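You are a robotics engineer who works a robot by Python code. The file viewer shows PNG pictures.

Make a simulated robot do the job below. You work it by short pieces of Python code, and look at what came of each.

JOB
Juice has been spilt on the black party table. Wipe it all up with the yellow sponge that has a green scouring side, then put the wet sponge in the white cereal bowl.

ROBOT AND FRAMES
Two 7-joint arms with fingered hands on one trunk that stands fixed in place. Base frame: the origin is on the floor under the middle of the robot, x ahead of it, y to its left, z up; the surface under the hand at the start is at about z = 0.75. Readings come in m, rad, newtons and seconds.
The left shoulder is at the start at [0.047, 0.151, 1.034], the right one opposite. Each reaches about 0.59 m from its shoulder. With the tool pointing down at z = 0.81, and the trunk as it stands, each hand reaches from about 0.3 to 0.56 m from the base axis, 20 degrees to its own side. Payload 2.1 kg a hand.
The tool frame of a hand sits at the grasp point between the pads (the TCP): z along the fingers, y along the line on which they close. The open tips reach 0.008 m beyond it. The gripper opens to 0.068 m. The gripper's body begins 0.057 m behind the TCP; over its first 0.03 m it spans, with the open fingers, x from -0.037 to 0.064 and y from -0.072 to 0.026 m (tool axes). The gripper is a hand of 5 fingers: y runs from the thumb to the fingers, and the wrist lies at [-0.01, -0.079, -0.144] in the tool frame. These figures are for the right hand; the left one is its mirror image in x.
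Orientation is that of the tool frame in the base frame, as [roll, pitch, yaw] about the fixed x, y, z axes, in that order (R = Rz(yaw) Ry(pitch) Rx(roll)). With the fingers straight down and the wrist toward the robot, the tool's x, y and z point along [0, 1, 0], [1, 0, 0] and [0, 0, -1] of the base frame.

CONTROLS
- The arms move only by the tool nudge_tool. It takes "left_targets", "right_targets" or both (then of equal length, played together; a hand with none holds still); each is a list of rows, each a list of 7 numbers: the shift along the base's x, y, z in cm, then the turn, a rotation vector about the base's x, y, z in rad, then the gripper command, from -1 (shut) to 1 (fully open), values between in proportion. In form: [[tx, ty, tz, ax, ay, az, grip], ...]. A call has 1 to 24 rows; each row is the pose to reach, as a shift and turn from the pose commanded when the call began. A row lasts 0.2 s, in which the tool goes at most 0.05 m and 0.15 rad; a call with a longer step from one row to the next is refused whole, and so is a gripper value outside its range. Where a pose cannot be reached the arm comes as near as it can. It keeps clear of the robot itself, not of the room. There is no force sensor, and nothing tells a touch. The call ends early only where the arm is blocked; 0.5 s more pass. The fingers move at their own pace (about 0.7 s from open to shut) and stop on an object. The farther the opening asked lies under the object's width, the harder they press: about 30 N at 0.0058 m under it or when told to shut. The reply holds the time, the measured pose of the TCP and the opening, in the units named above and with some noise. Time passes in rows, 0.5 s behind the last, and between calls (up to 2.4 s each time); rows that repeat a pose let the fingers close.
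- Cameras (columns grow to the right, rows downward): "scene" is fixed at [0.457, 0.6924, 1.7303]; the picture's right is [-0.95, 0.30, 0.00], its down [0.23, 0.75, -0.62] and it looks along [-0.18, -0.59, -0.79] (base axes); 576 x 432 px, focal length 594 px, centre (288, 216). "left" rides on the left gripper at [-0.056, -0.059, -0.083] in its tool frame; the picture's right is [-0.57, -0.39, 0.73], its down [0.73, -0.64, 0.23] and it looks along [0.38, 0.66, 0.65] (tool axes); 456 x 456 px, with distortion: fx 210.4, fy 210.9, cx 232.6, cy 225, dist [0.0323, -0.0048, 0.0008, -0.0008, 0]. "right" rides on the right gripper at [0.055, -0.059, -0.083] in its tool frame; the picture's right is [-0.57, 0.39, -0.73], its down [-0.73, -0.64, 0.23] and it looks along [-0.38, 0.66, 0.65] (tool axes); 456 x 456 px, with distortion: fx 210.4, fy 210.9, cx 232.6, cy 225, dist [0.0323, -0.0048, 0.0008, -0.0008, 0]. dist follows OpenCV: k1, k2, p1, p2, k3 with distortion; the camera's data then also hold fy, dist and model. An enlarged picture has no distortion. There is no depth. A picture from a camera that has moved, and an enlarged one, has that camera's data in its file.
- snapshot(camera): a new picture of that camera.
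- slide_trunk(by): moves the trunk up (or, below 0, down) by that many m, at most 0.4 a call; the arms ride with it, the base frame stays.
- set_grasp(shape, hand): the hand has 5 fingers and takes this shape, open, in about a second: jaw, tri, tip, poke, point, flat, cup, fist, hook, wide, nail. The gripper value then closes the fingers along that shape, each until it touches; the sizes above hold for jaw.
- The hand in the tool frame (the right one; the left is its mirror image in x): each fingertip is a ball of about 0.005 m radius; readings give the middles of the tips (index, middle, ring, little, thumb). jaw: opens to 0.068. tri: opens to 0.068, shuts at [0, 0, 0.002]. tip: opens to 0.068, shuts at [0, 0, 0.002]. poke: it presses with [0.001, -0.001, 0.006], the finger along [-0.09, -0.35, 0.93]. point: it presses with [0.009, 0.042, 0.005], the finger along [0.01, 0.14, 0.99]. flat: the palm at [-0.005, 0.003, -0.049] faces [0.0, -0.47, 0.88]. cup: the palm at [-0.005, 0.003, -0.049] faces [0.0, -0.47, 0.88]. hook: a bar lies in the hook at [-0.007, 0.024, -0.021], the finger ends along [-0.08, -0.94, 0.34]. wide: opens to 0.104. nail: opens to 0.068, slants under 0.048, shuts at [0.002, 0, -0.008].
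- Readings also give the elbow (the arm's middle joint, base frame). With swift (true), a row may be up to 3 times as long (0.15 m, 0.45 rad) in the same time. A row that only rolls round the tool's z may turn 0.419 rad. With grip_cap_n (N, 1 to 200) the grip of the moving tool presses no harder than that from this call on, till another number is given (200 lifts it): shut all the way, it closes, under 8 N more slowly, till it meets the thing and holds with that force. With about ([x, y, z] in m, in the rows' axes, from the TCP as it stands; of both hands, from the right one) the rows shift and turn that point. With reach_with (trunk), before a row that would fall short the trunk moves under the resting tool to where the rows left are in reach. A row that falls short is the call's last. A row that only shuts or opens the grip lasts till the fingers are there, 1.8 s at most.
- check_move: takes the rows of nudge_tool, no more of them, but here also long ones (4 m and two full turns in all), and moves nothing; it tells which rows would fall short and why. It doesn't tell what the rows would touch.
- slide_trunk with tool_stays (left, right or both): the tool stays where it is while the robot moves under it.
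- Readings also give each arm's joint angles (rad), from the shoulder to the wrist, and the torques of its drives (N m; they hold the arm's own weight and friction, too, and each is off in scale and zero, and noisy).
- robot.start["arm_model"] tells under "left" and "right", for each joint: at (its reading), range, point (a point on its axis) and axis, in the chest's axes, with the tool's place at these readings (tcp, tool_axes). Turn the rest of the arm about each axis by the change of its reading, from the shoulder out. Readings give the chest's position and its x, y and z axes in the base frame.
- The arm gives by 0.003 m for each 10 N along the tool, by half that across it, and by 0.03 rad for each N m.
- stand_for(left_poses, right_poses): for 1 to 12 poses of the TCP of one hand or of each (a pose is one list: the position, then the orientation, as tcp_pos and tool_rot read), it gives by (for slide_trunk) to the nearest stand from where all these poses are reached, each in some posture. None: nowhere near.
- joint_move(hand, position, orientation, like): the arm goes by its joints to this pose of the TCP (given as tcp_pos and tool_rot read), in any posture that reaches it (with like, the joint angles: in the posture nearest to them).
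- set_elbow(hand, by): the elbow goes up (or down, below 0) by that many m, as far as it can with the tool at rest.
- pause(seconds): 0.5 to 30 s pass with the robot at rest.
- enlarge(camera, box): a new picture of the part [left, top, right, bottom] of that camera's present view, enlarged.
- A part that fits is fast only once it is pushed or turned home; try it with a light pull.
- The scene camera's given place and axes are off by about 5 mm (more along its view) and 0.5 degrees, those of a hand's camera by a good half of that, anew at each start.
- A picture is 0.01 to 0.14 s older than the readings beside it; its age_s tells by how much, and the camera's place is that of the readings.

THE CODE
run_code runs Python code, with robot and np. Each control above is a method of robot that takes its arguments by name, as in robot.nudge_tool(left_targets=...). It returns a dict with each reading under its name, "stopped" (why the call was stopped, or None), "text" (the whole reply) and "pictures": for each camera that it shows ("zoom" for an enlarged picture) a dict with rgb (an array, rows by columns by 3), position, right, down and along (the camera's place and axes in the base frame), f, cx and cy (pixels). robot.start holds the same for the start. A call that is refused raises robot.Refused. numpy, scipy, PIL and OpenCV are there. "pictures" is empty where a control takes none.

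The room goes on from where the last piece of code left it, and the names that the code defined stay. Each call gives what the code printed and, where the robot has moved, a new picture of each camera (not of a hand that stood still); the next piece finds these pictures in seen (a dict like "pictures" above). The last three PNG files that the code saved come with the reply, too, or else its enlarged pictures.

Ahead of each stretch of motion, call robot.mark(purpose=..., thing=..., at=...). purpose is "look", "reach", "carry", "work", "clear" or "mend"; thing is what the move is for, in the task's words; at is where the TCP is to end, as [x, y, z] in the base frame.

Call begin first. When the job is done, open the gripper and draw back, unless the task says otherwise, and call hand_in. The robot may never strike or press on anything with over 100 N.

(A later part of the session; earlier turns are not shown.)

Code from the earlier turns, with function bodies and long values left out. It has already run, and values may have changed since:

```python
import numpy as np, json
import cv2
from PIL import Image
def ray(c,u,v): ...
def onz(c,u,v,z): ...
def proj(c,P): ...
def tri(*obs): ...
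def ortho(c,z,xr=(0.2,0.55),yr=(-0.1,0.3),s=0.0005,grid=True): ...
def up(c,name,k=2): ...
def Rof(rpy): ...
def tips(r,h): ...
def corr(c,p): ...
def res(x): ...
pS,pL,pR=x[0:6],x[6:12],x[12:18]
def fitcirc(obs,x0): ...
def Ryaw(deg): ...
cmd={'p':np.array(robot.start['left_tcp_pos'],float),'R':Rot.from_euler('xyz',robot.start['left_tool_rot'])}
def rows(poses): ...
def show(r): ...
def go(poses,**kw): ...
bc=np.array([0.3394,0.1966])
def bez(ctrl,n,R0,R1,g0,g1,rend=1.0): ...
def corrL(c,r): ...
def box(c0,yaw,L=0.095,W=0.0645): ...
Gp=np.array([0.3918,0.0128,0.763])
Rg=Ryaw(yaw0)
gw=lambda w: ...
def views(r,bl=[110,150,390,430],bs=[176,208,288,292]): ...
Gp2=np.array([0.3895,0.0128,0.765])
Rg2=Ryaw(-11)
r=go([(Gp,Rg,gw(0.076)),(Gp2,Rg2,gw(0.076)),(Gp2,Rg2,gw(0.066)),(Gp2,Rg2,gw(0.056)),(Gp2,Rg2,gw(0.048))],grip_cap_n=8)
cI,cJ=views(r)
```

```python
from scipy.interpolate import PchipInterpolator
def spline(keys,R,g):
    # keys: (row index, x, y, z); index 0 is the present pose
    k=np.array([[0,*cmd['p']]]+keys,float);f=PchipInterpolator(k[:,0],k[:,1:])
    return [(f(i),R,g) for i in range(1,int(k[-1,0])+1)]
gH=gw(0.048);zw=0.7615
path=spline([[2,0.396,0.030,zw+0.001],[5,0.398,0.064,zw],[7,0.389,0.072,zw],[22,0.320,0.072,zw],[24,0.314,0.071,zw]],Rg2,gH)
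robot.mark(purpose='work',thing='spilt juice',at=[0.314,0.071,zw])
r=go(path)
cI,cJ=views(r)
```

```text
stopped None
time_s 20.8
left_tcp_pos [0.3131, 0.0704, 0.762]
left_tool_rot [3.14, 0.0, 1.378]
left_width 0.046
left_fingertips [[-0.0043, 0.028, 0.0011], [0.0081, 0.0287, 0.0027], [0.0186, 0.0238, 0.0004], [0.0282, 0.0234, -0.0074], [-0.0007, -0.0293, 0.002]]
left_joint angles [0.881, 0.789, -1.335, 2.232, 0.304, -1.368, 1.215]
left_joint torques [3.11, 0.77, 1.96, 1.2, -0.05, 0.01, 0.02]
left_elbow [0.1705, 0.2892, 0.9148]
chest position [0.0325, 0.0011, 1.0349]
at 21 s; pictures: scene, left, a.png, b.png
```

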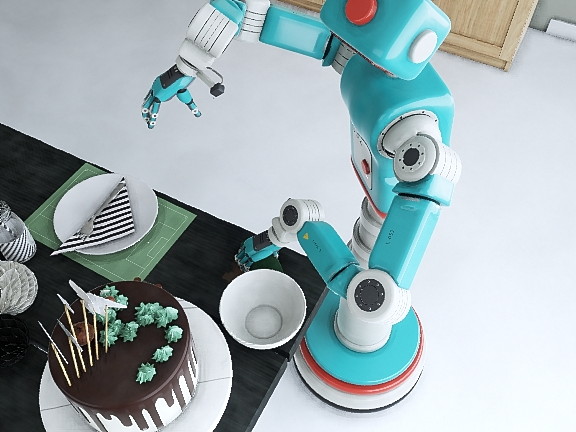

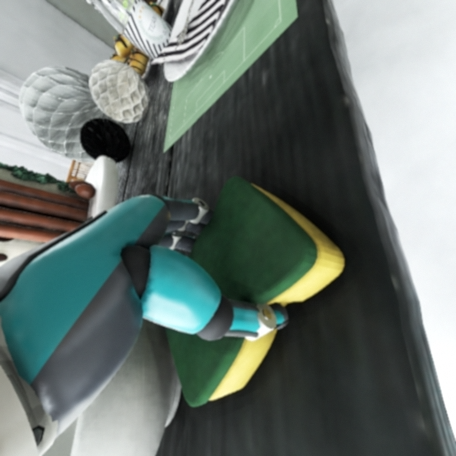

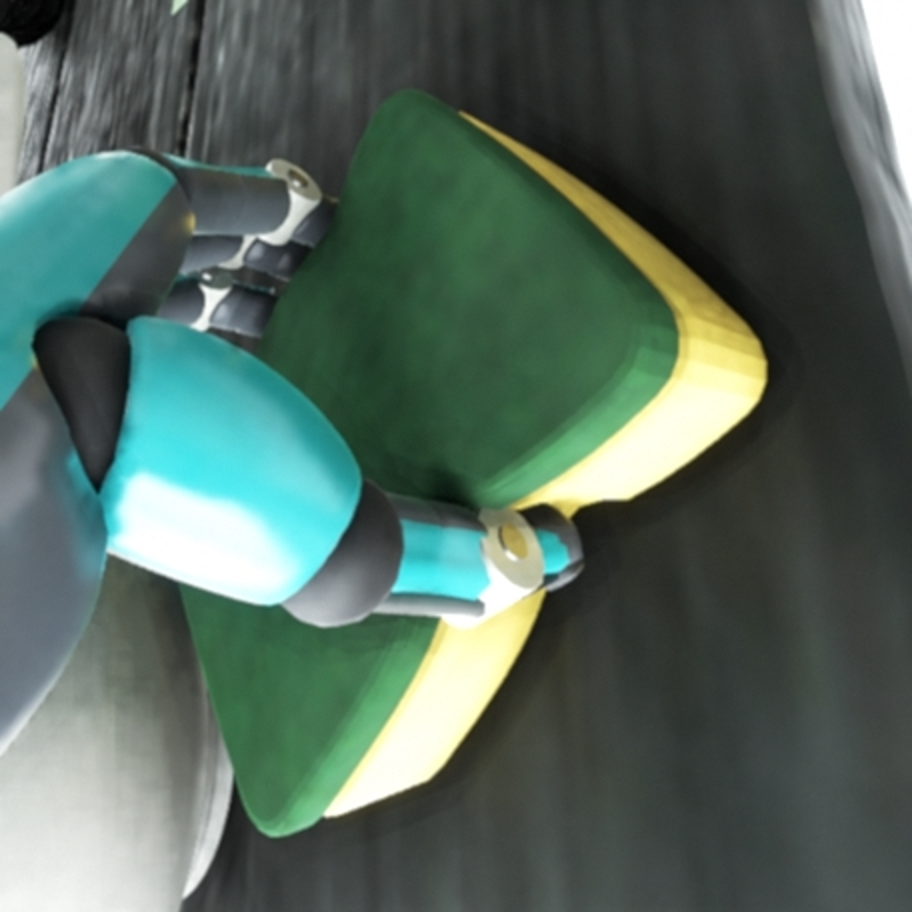

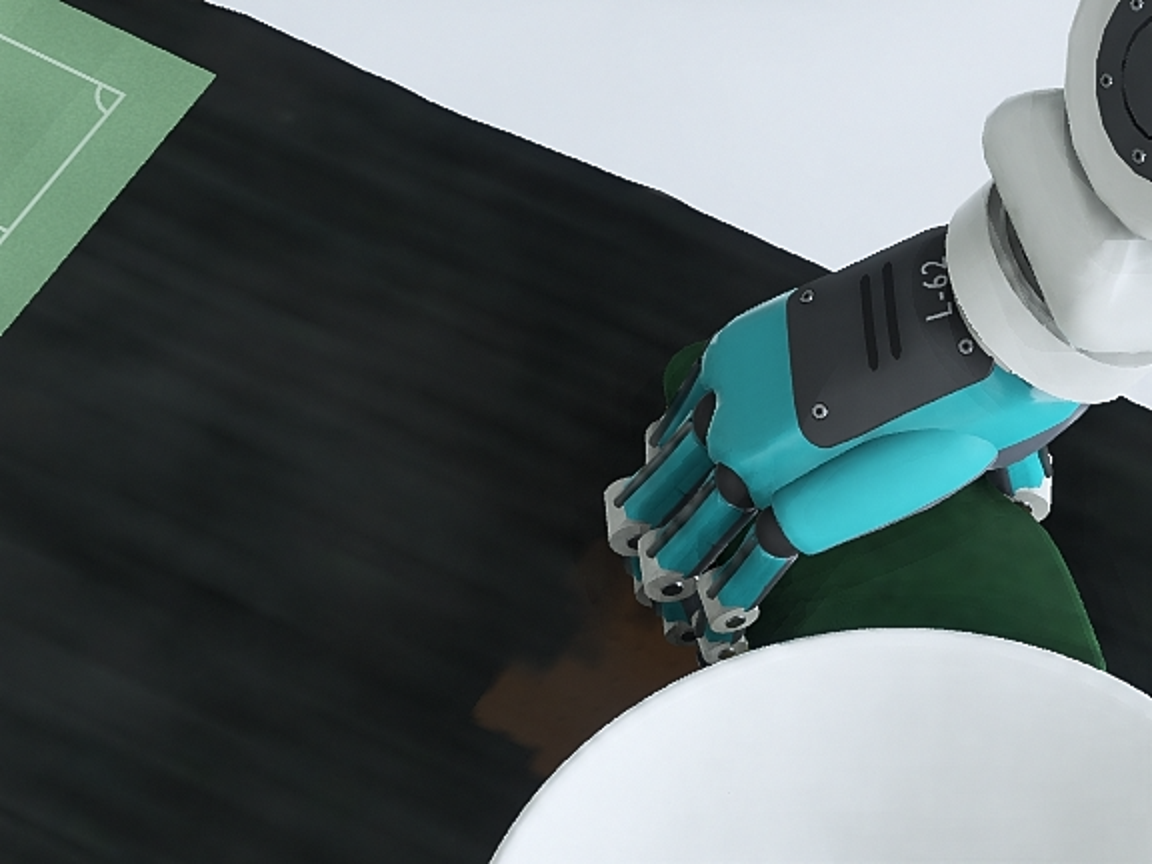

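```python
cJ1=cJ
zw=0.760
path=spline([[2,0.319,0.072,zw],[14,0.398,0.072,zw],[16,0.404,0.069,zw]],Rg2,gH)
robot.mark(purpose='work',thing='spilt juice',at=[0.404,0.069,zw])
r=go(path)
cI,cJ=views(r,bl=[156,156,456,456])
def boost(im,k=2.5): return np.clip(im.astype(float)*k,0,255).astype(np.uint8)
Image.fromarray(np.hstack([boost(ortho(c,0.7475,(0.25,0.45),(-0.02,0.16),0.0003)) for c in (cJ1,cJ)])).save('o1.png')
```

```text
stopped None
time_s 24.5
left_tcp_pos [0.4033, 0.0693, 0.7609]
left_tool_rot [3.141, 0.0, 1.38]
left_width 0.0457
left_fingertips [[-0.0043, 0.028, 0.0011], [0.0072, 0.0269, 0.0034], [0.0186, 0.0238, 0.0004], [0.0282, 0.0234, -0.0074], [-0.0007, -0.0293, 0.002]]
left_joint angles [1.049, 0.62, -1.292, 1.745, 0.513, -1.143, 0.991]
left_joint torques [4.89, 0.36, 2.37, 0.6, -0.13, 0.18, -0.01]
left_elbow [0.2037, 0.2593, 0.9255]
chest position [0.0325, 0.0003, 1.0368]
at 25 s; pictures: scene, left, a.png, b.png, o1.png
```

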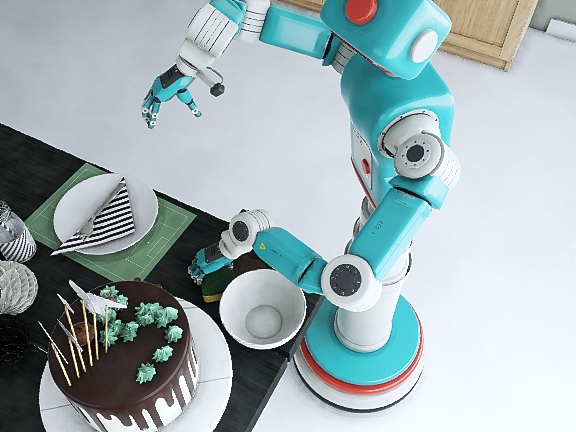

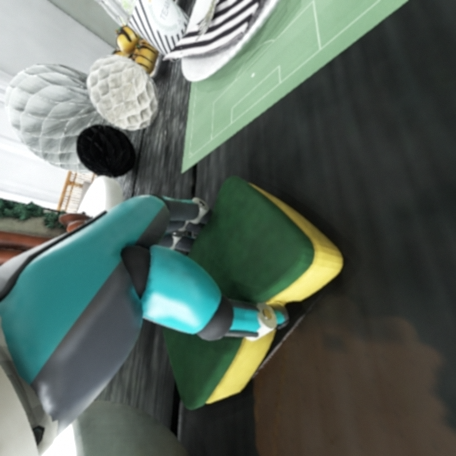

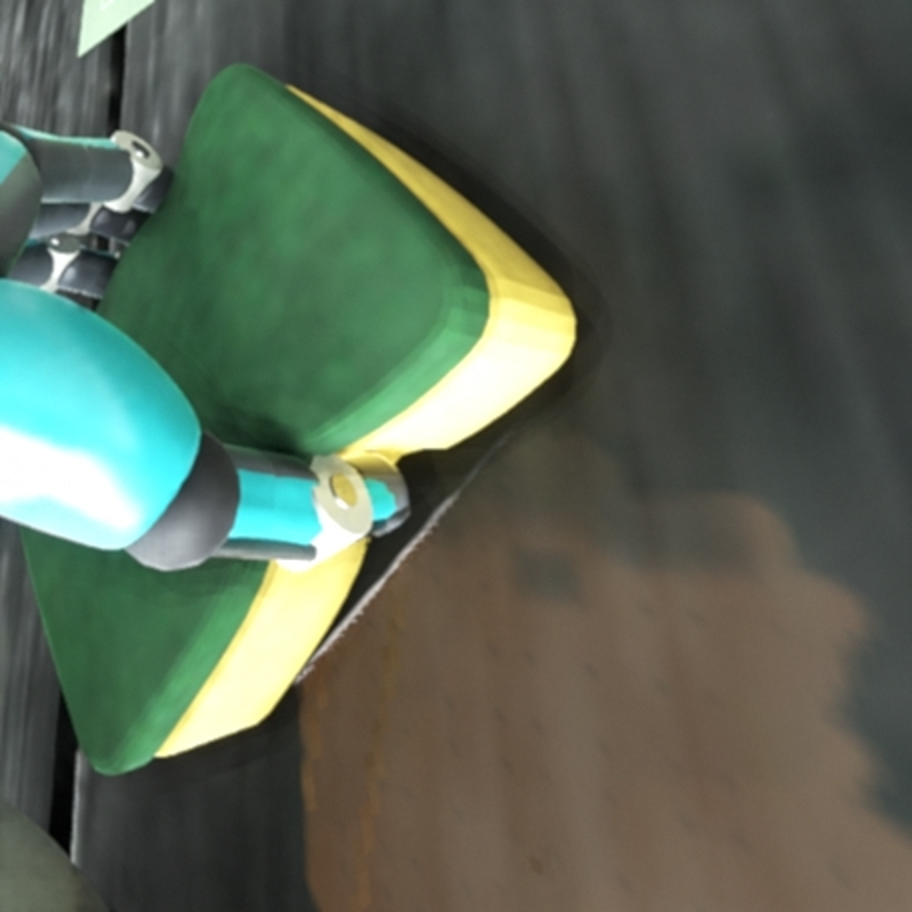

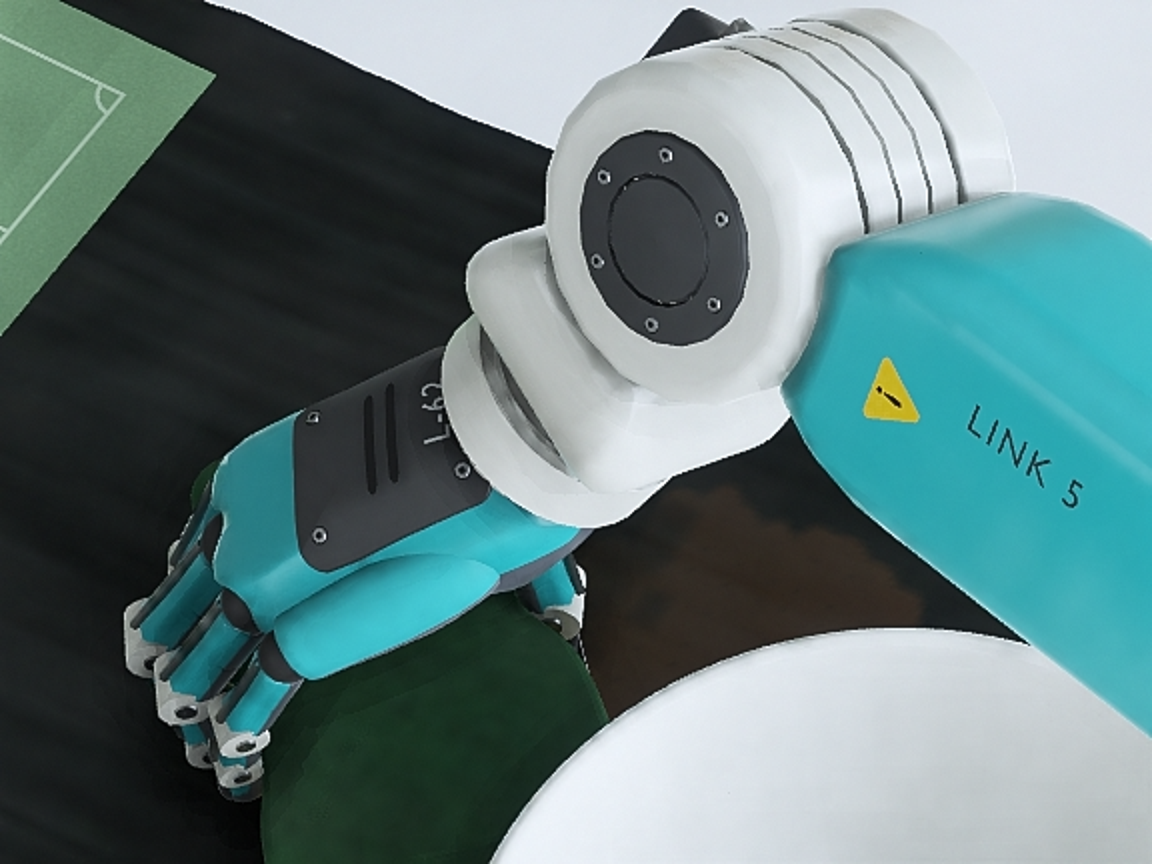

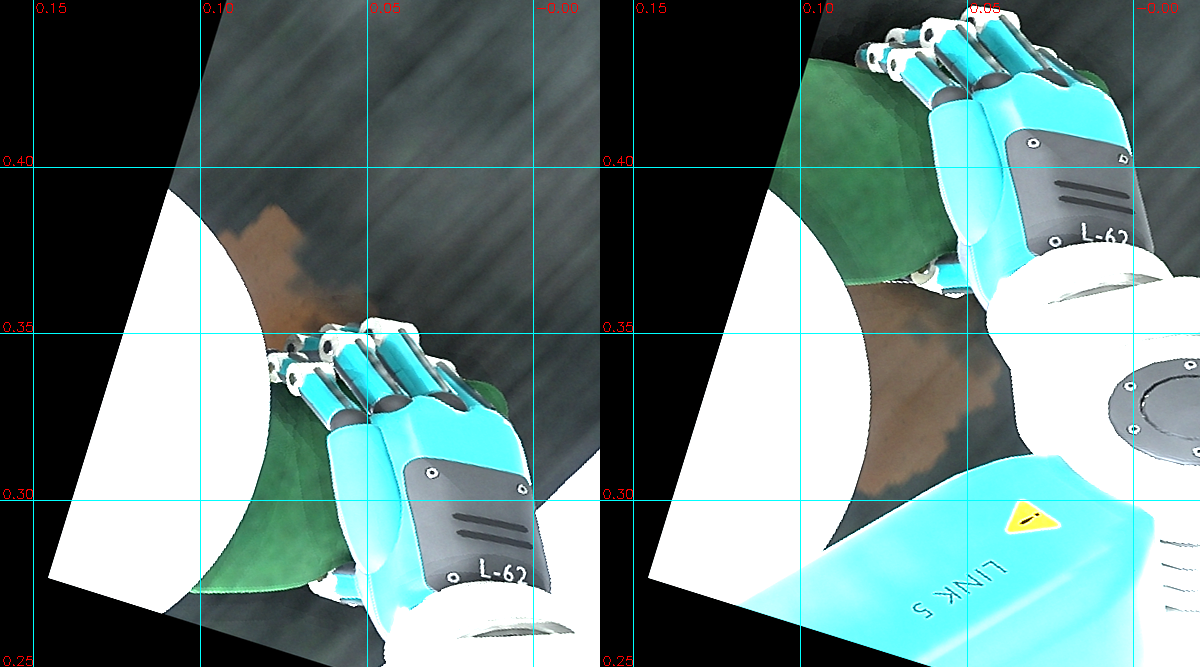

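```python
cI2,cJ2=cI,cJ
zw=0.7595
path=spline([[6,0.306,0.072,zw],[12,0.385,0.072,zw],[18,0.306,0.072,zw],[24,0.404,0.070,zw]],Rg2,gH)
robot.mark(purpose='work',thing='spilt juice',at=[0.404,0.070,zw])
r=go(path)
cI,cJ=views(r,bl=[156,156,456,456])
Image.fromarray(np.hstack([boost(ortho(c,0.7475,(0.25,0.45),(-0.02,0.16),0.0003)) for c in (cJ2,cJ)])).save('o1.png')
```

```text
stopped None
time_s 30.3
left_tcp_pos [0.4016, 0.0705, 0.7615]
left_tool_rot [3.141, 0.0, 1.38]
left_width 0.0455
left_fingertips [[-0.003, 0.0278, 0.0027], [0.0066, 0.0282, 0.0032], [0.0186, 0.0238, 0.0004], [0.0282, 0.0234, -0.0074], [-0.0007, -0.0293, 0.002]]
left_joint angles [1.051, 0.63, -1.299, 1.761, 0.511, -1.147, 1.002]
left_joint torques [4.07, 0.54, 2.23, 0.52, -0.22, 0.05, 0.05]
left_elbow [0.2054, 0.2588, 0.9259]
chest position [0.0327, 0.0001, 1.0367]
at 30 s; pictures: scene, a.png, b.png, o1.png
```

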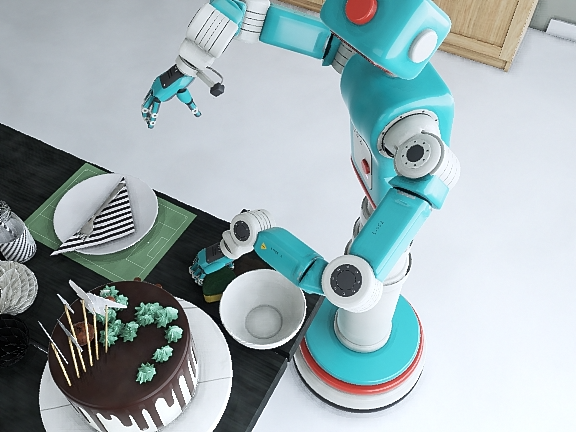

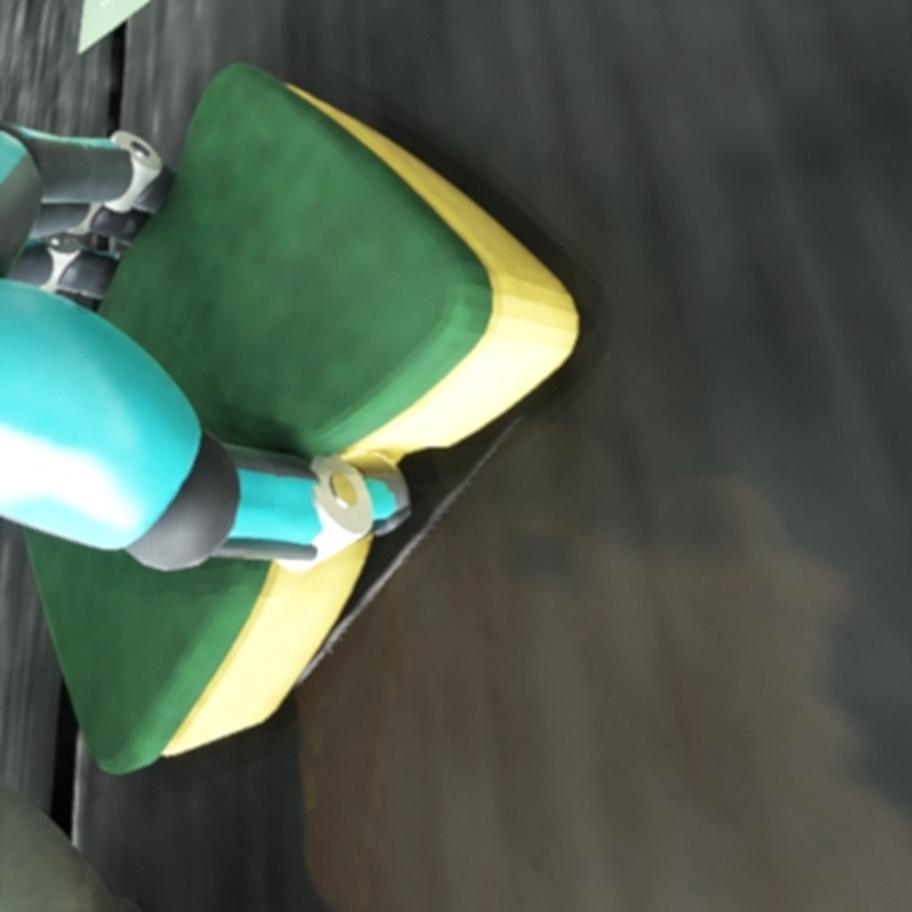

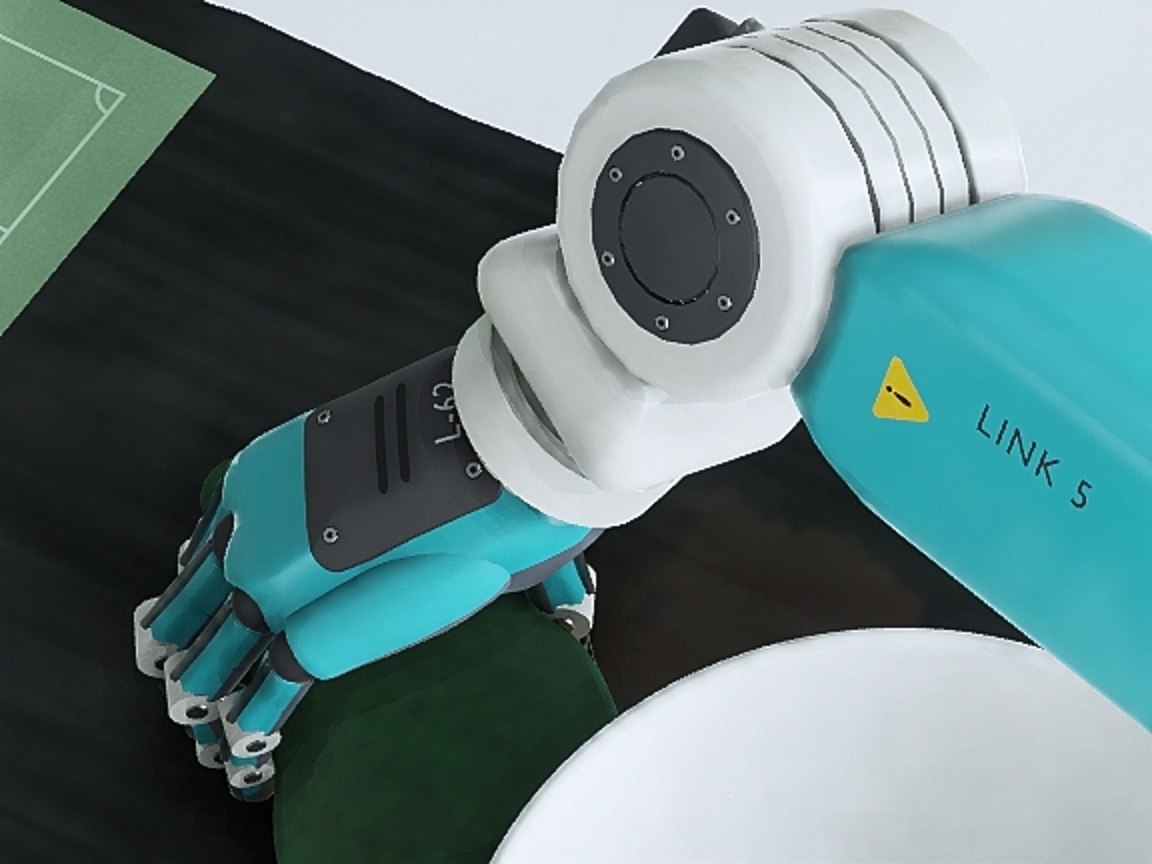

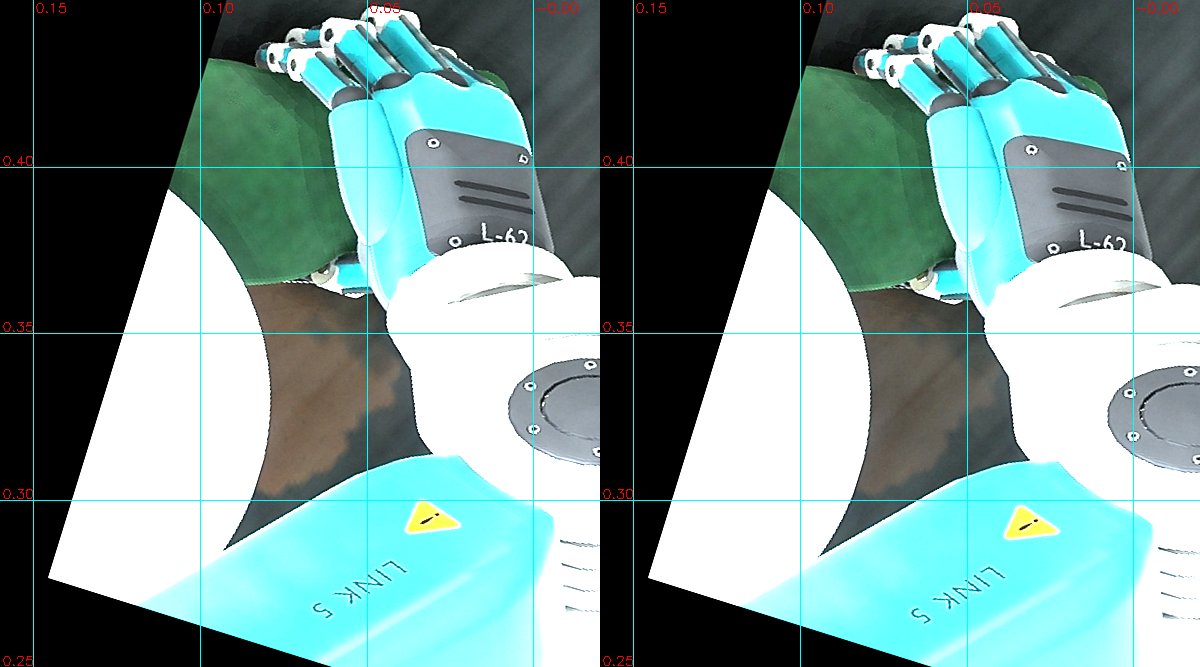

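```python
cI3,cJ3=cI,cJ
def samp(c,xr,yr,z=0.7475):
    return ortho(c,z,xr,yr,0.0005,grid=False).reshape(-1,3).mean(0)
for c in (cJ2,cJ3,cI2,cI3):
    print(samp(c,(0.315,0.335),(0.062,0.075)),samp(c,(0.325,0.34),(0.045,0.058)),'clean',samp(c,(0.38,0.39),(-0.02,-0.01)) , samp(c,(0.34,0.35),(0.015,0.025)))
def tint(c,xr=(0.25,0.45),yr=(-0.02,0.16),k=600):
    im=cv2.GaussianBlur(ortho(c,0.7475,xr,yr,0.0003,grid=False).astype(float),(0,0),2)
    t=(im[...,0]-im[...,2])/(im.sum(-1)/3+10)
    o=cv2.applyColorMap(np.clip(70+t*k,0,255).astype(np.uint8),cv2.COLORMAP_TURBO)[...,::-1].copy()
    s=0.0003
    for x in np.arange(np.ceil(xr[0]/.05)*.05,xr[1],.05):
        q=int(round((xr[1]-x)/s));cv2.line(o,(0,q),(o.shape[1],q),(255,255,255),1);cv2.putText(o,'%.2f'%x,(2,q-2),0,.45,(0,0,0),1)
    for y in np.arange(np.ceil(yr[0]/.05)*.05,yr[1],.05):
        q=int(round((yr[1]-y)/s));cv2.line(o,(q,0),(q,o.shape[0]),(255,255,255),1);cv2.putText(o,'%.2f'%y,(q+2,12),0,.45,(0,0,0),1)
    return o
Image.fromarray(np.hstack([tint(cI2),tint(cI3)])).save('o1.png')
Image.fromarray(np.hstack([tint(cJ2),tint(cJ3)])).save('o2.png')
```

```text
[48.1004 40.4831 33.2936] [46.8029 41.4528 35.6679] clean [30.0905 33.2714 33.6095] [210.2595 216.5762 219.4667]
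[37.5094 35.455  31.9306] [38.7395 37.7861 34.7969] clean [30.0619 33.3381 33.5024] [204.9333 211.     212.9238]
[89.4512 75.8593 62.469 ] [107.9498  96.1505  81.6416] clean [0.1167 0.1262 0.119 ] [54.7405 59.3405 57.2143]
[77.5122 72.8762 64.6914] [84.81   81.8411 73.1422] clean [0. 0. 0.] [54.1476 58.6786 56.4143]
at 30 s; pictures: o1.png, o2.png
```

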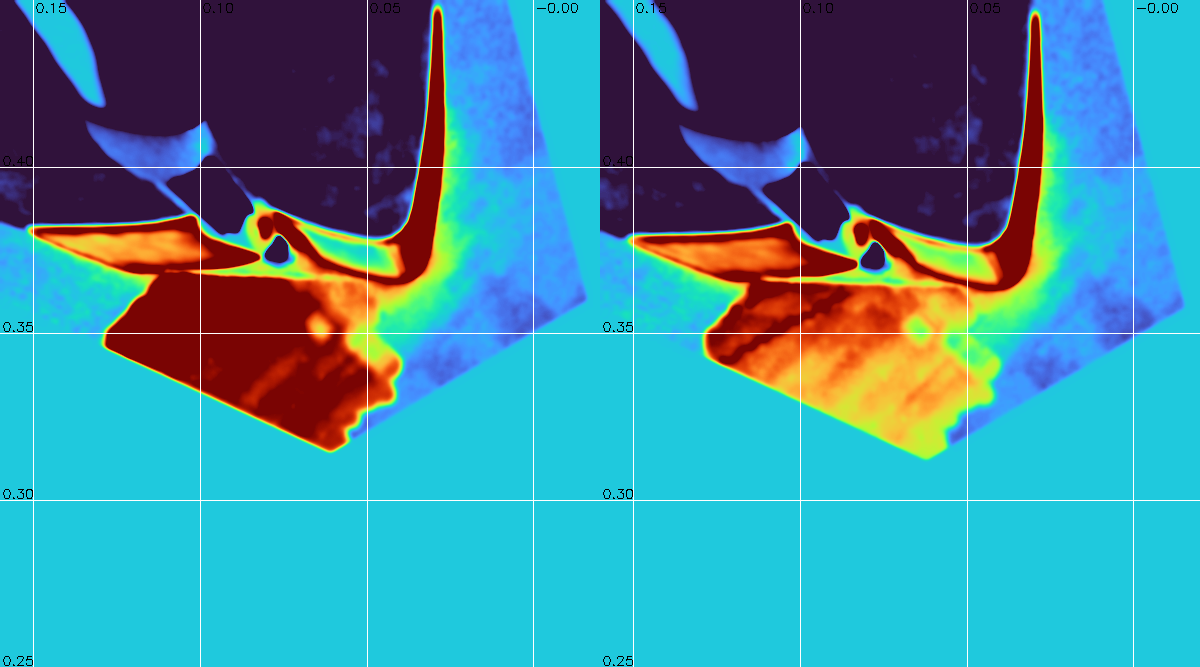

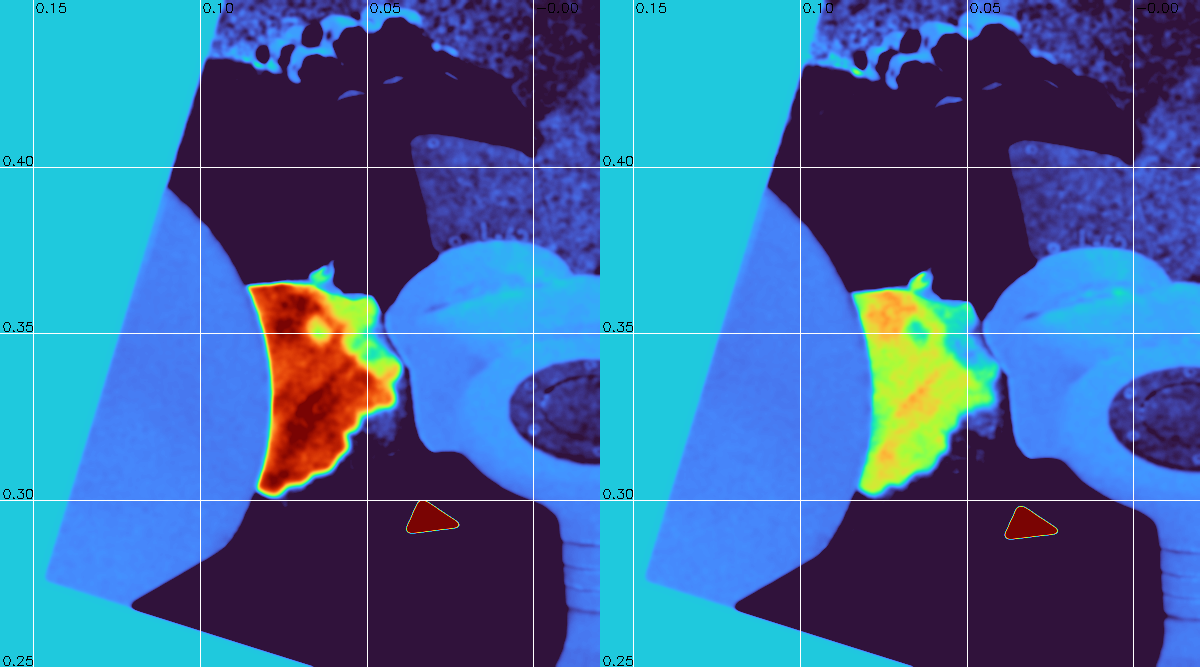

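```python
import os
print(sorted(os.listdir('.')))
```

```text
['.link', '.mark', '.new', '.shown', 'a.png', 'b.png', 'c.png', 'now.json', 'o1.png', 'o2.png', 'o3.png', 'pics', 'printed.txt']
at 30 s; pictures: none, as the robot has not moved
```

```python
print(sorted(os.listdir('pics')))
```

```text
['000_left.json', '000_left.png', '000_right.json', '000_right.png', '000_scene.json', '000_scene.png', '001_left.json', '001_left.png', '001_right.json', '001_right.png', '001_scene.json', '001_scene.png', '002_zoom.json', '002_zoom.png', '003_zoom.json', '003_zoom.png', '004_zoom.json', '004_zoom.png', '005_zoom.json', '005_zoom.png', '006_zoom.json', '006_zoom.png', '007_zoom.json', '007_zoom.png', '008_zoom.json', '008_zoom.png', '009_zoom.json', '009_zoom.png', '010_zoom.json', '010_zoom.png', '011_zoom.json', '011_zoom.png', '012_zoom.json', '012_zoom.png', '014_left.json', '014_left.png', '014_right.json', '014_right.png', '014_scene.json', '014_scene.png', '017_left.json', '017_left.png', '017_right.json', '017_right.png', '017_scene.json', '017_scene.png', '018_zoom.json', '018_zoom.png', '020_left.json', '020_left.png', '020_right.json', '020_right.png', '020_scene.json', '020_scene.png', '021_zoom.json', '021_zoom.png', '022_zoom.json', '022_zoom.png', '023_left.json', '023_left.png', '024_scene.json', '024_scene.png', '026_zoom.json', '026_zoom.png', '027_zoom.json', '027_zoom.png', '028_left.json', '028_left.png', '028_right.json', '028_right.png', '028_scene.json', '028_scene.png', '029_zoom.json', '029_zoom.png', '030_zoom.json', '030_zoom.png', '032_left.json', '032_left.png', '032_right.json', '032_right.png', '032_scene.json', '032_scene.png', '034_left.json', '034_left.png', '034_right.json', '034_right.png', '034_scene.json', '034_scene.png', '035_zoom.json',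 '035_zoom.png', '036_zoom.json', '036_zoom.png', '038_zoom.json', '038_zoom.png', '039_zoom.json', '039_zoom.png', '040_left.json', '040_left.png', '040_right.json', '040_right.png', '040_scene.json', '040_scene.png', '042_zoom.json', '042_zoom.png', '043_zoom.json', '043_zoom.png', '044_left.json', '044_left.png', '044_right.json', '044_right.png', '044_scene.json', '044_scene.png', '046_zoom.json', '046_zoom.png', '047_zoom.json', '047_zoom.png', '048_left.json', '048_left.png', '048_right.json', '048_right.png', '048_scene.json', '048_scene.png']
at 30 s; pictures: none, as the robot has not moved
```

```python
def load(n):
    d=json.load(open(f'pics/{n}.json'));d={k:(np.array(v) if isinstance(v,list) else v) for k,v in d.items()};d['rgb']=np.array(Image.open(f'pics/{n}.png').convert('RGB'));return d
L40=load('040_left');print({k:v for k,v in L40.items() if k!='rgb'})
L40=corrL(L40,r)
im=cv2.resize(L40['rgb'][300:456,40:260],None,fx=5,fy=5,interpolation=cv2.INTER_CUBIC)
th=np.linspace(0,2*np.pi,400)
for z,rad,col in((0.7475,0.036,(255,0,0)),(0.758,0.045,(0,255,0)),(0.768,0.055,(0,0,255)),(0.779,0.062,(255,0,255)),(0.8,0.072,(255,128,0)),(0.8165,0.0748,(0,255,255))):
    uv=(proj(L40,np.c_[bc[0]+rad*np.cos(th),bc[1]+rad*np.sin(th),0*th+z])-[40,300])*5
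    cv2.polylines(im,[uv.astype(np.int32)],True,col,1)
Image.fromarray(im).save('a.png')
R48=corr(load('048_right'),pR);up(R48,'b.png')
```

```text
{'position': array([0.2442, 0.0268, 0.8455]), 'right': array([-0.4854, -0.4825, -0.7291]), 'down': array([-0.488 ,  0.8415, -0.2319]), 'along': array([ 0.7254,  0.2433, -0.6439]), 'f': 210.4, 'cx': 232.6, 'cy': 225.0, 'fy': 210.9, 'dist': array([ 0.0323, -0.0048,  0.0008, -0.0008,  0.    ]), 'model': 'radial', 'age_s': 0.119}
at 30 s; pictures: a.png, b.png
```

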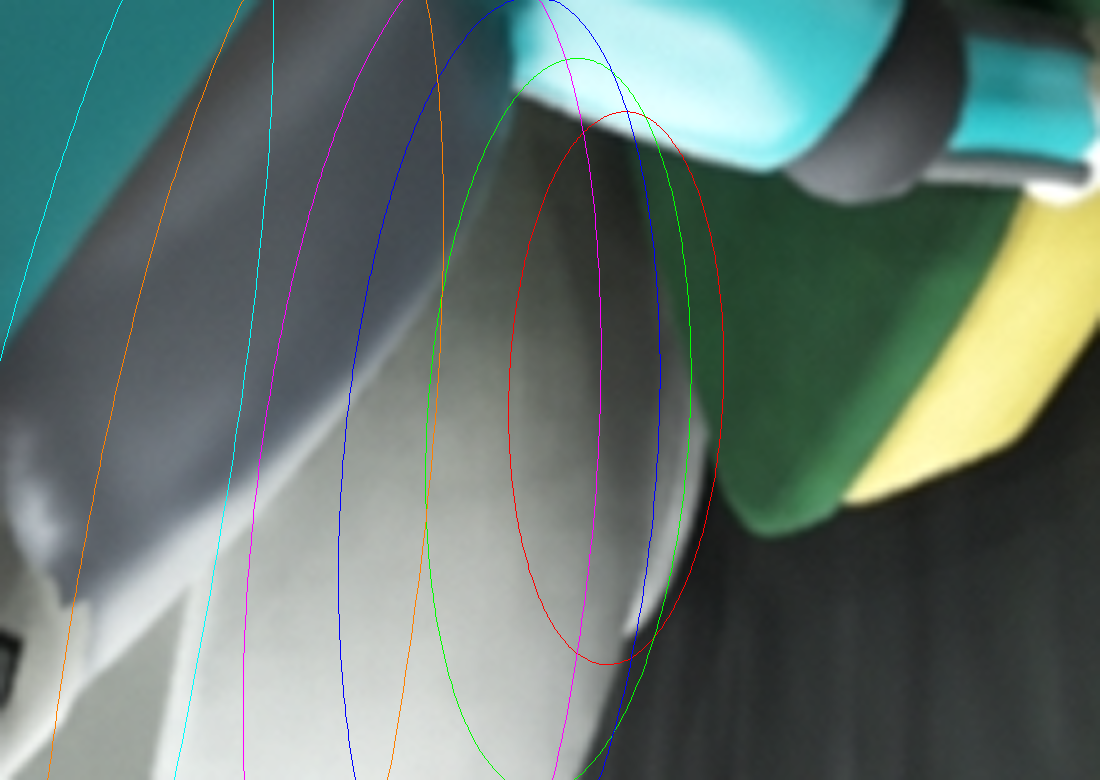

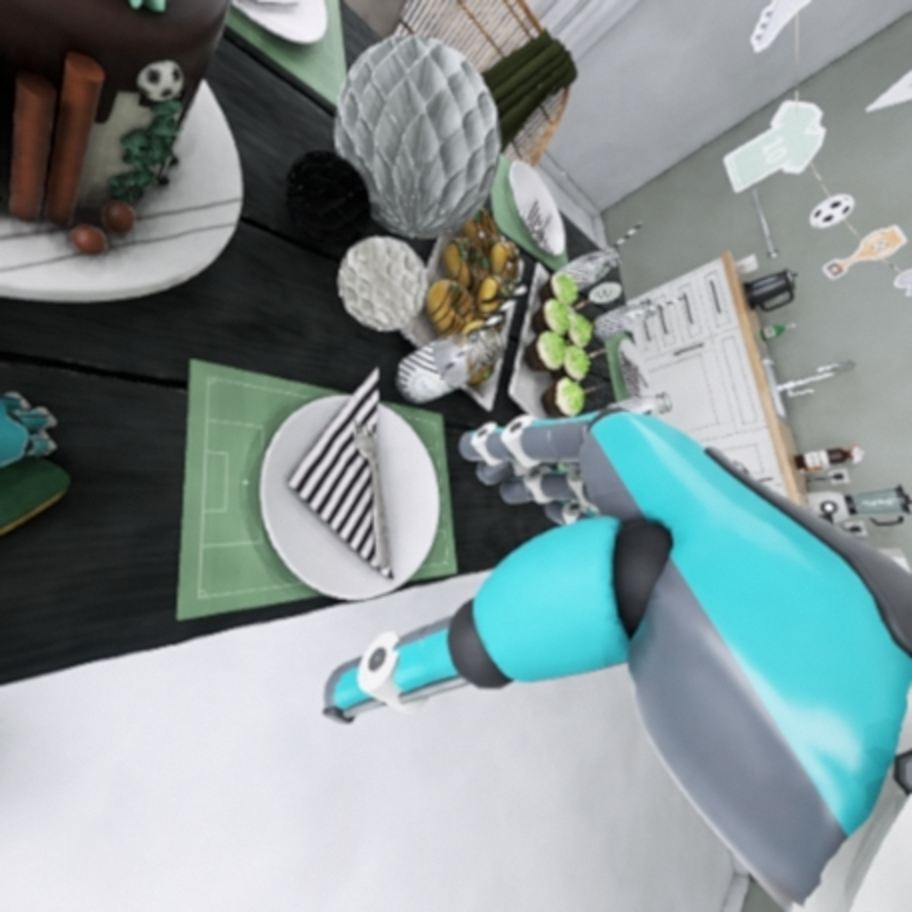

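```python
for c in (cJ1,cJ2,cJ3):
    a=samp(c,(0.354,0.361),(0.072,0.082));print(a,a[0]-a[2]+3.5)
```

```text
[50.4032 38.8921 30.0762] 23.82698412698413
[45.0413 38.8    32.0254] 16.51587301587302
[35.1937 32.8667 28.9429] 9.750793650793653
at 30 s; pictures: none, as the robot has not moved
```

```python
def loops(xc,n,ax=0.014,yc=0.0745,ay=0.002,per=6,ph=0):
    return [(np.array([xc+ax*np.cos(2*np.pi*i/per+ph),yc-ay*np.sin(2*np.pi*i/per+ph),zw]),Rg2,gH) for i in range(1,n+1)]
def goq(poses,**kw):
    r=robot.nudge_tool(left_targets=rows(poses),**kw)
    cmd['p']=np.array(poses[-1][0],float);cmd['R']=poses[-1][1]
    print(r['stopped'],r['time_s'],r['left_tcp_pos'],r['left_width']);return r
robot.mark(purpose='work',thing='spilt juice',at=[0.304,0.0745,zw])
seq=[(np.array([0.394,0.073,zw]),Rg2,gH)]+loops(0.366,45)+[(np.array([0.340,0.076,zw]),Rg2,gH),(np.array([0.328,0.0755,zw]),Rg2,gH)]
for i in (0,24):
    r=goq(seq[i:i+24]);assert not r['stopped']
seq=loops(0.318,45)
for i in (0,24):
    r=goq(seq[i:i+24]);assert not r['stopped']
cI,cJ=views(r,bl=[156,156,456,456]);cI4,cJ4=cI,cJ
Image.fromarray(np.hstack([tint(cJ1),tint(cJ)])).save('o2.png')
```

```text
None 35.5 [0.372, 0.0758, 0.7605] 0.0455
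None 40.7 [0.3271, 0.0741, 0.7605] 0.0448
None 45.9 [0.3295, 0.0737, 0.7595] 0.0452
None 50.4 [0.3032, 0.0743, 0.7602] 0.0448
at 50 s; pictures: scene, left, a.png, b.png, o2.png
```

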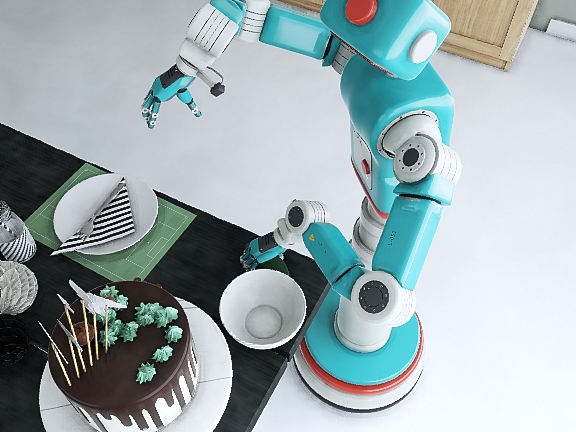

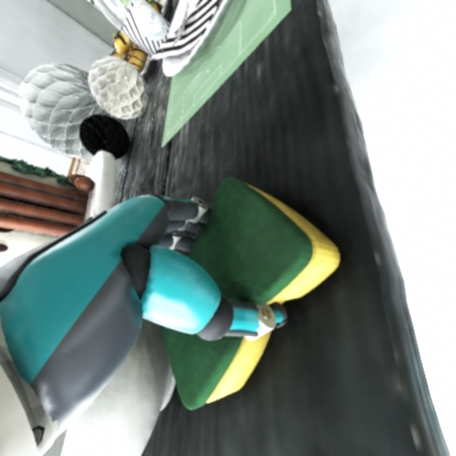

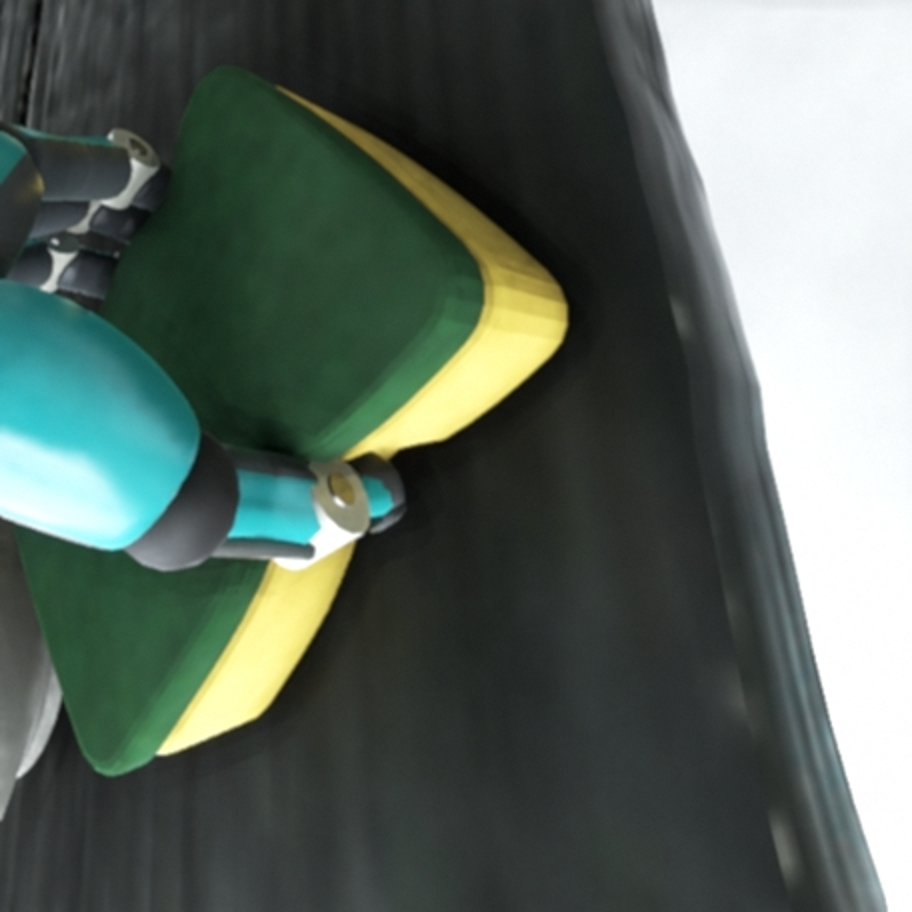

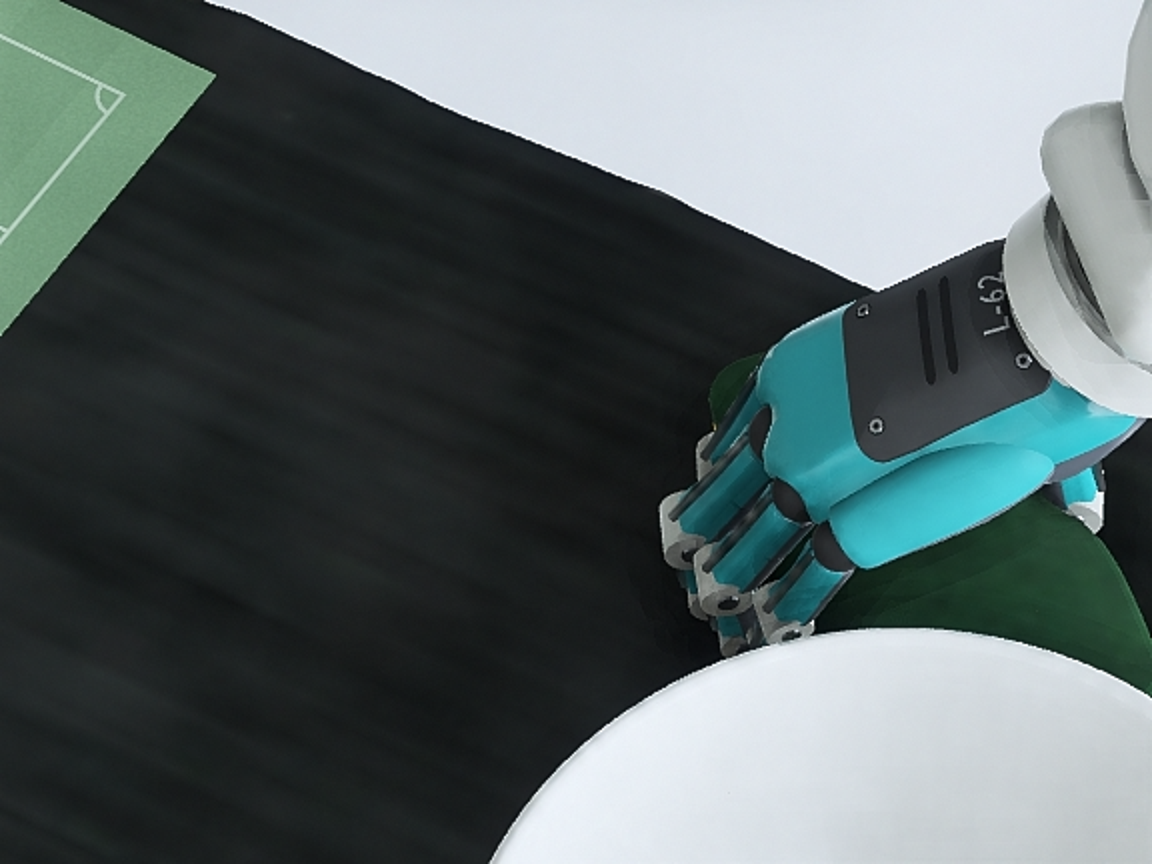

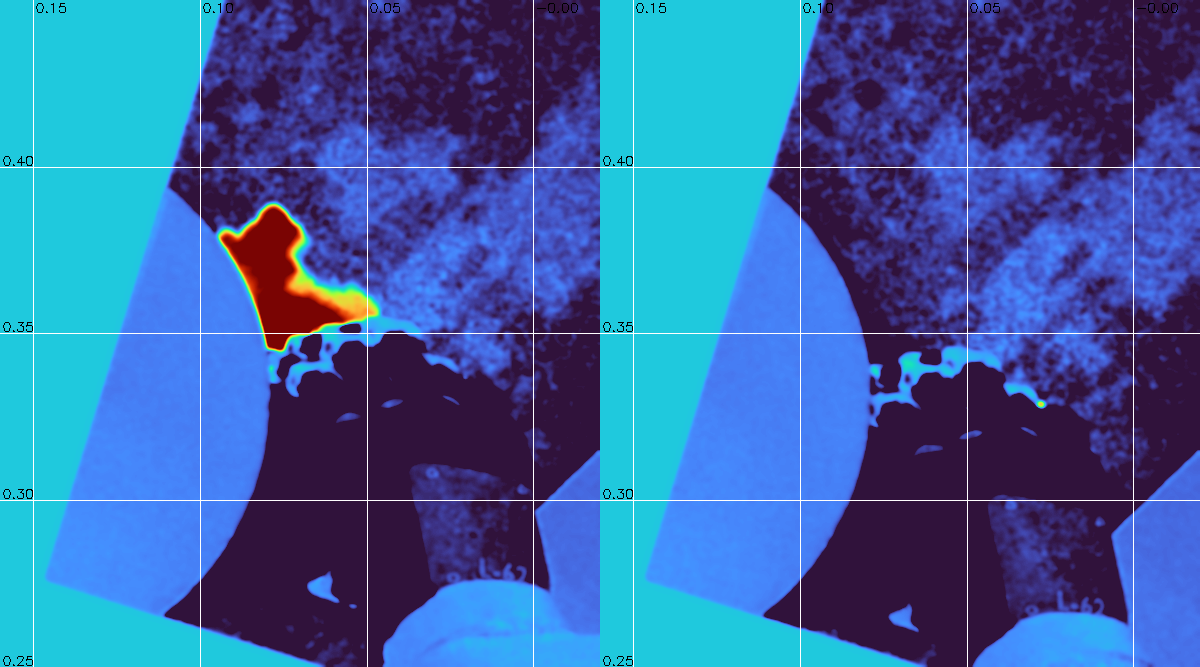

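```python
robot.mark(purpose='work',thing='spilt juice',at=[0.388,0.072,zw])
path=spline([[2,0.311,0.0768,zw],[13,0.372,0.0768,zw],[16,0.388,0.072,zw]],Rg2,gH)
r=goq(path)
cI,cJ=views(r,bl=[156,156,456,456]);cI5,cJ5=cI,cJ
Image.fromarray(np.hstack([tint(cI),tint(cJ)])).save('o2.png')
```

```text
None 54.0 [0.3849, 0.0717, 0.7604] 0.0454
at 54 s; pictures: scene, left, a.png, b.png, o2.png
```

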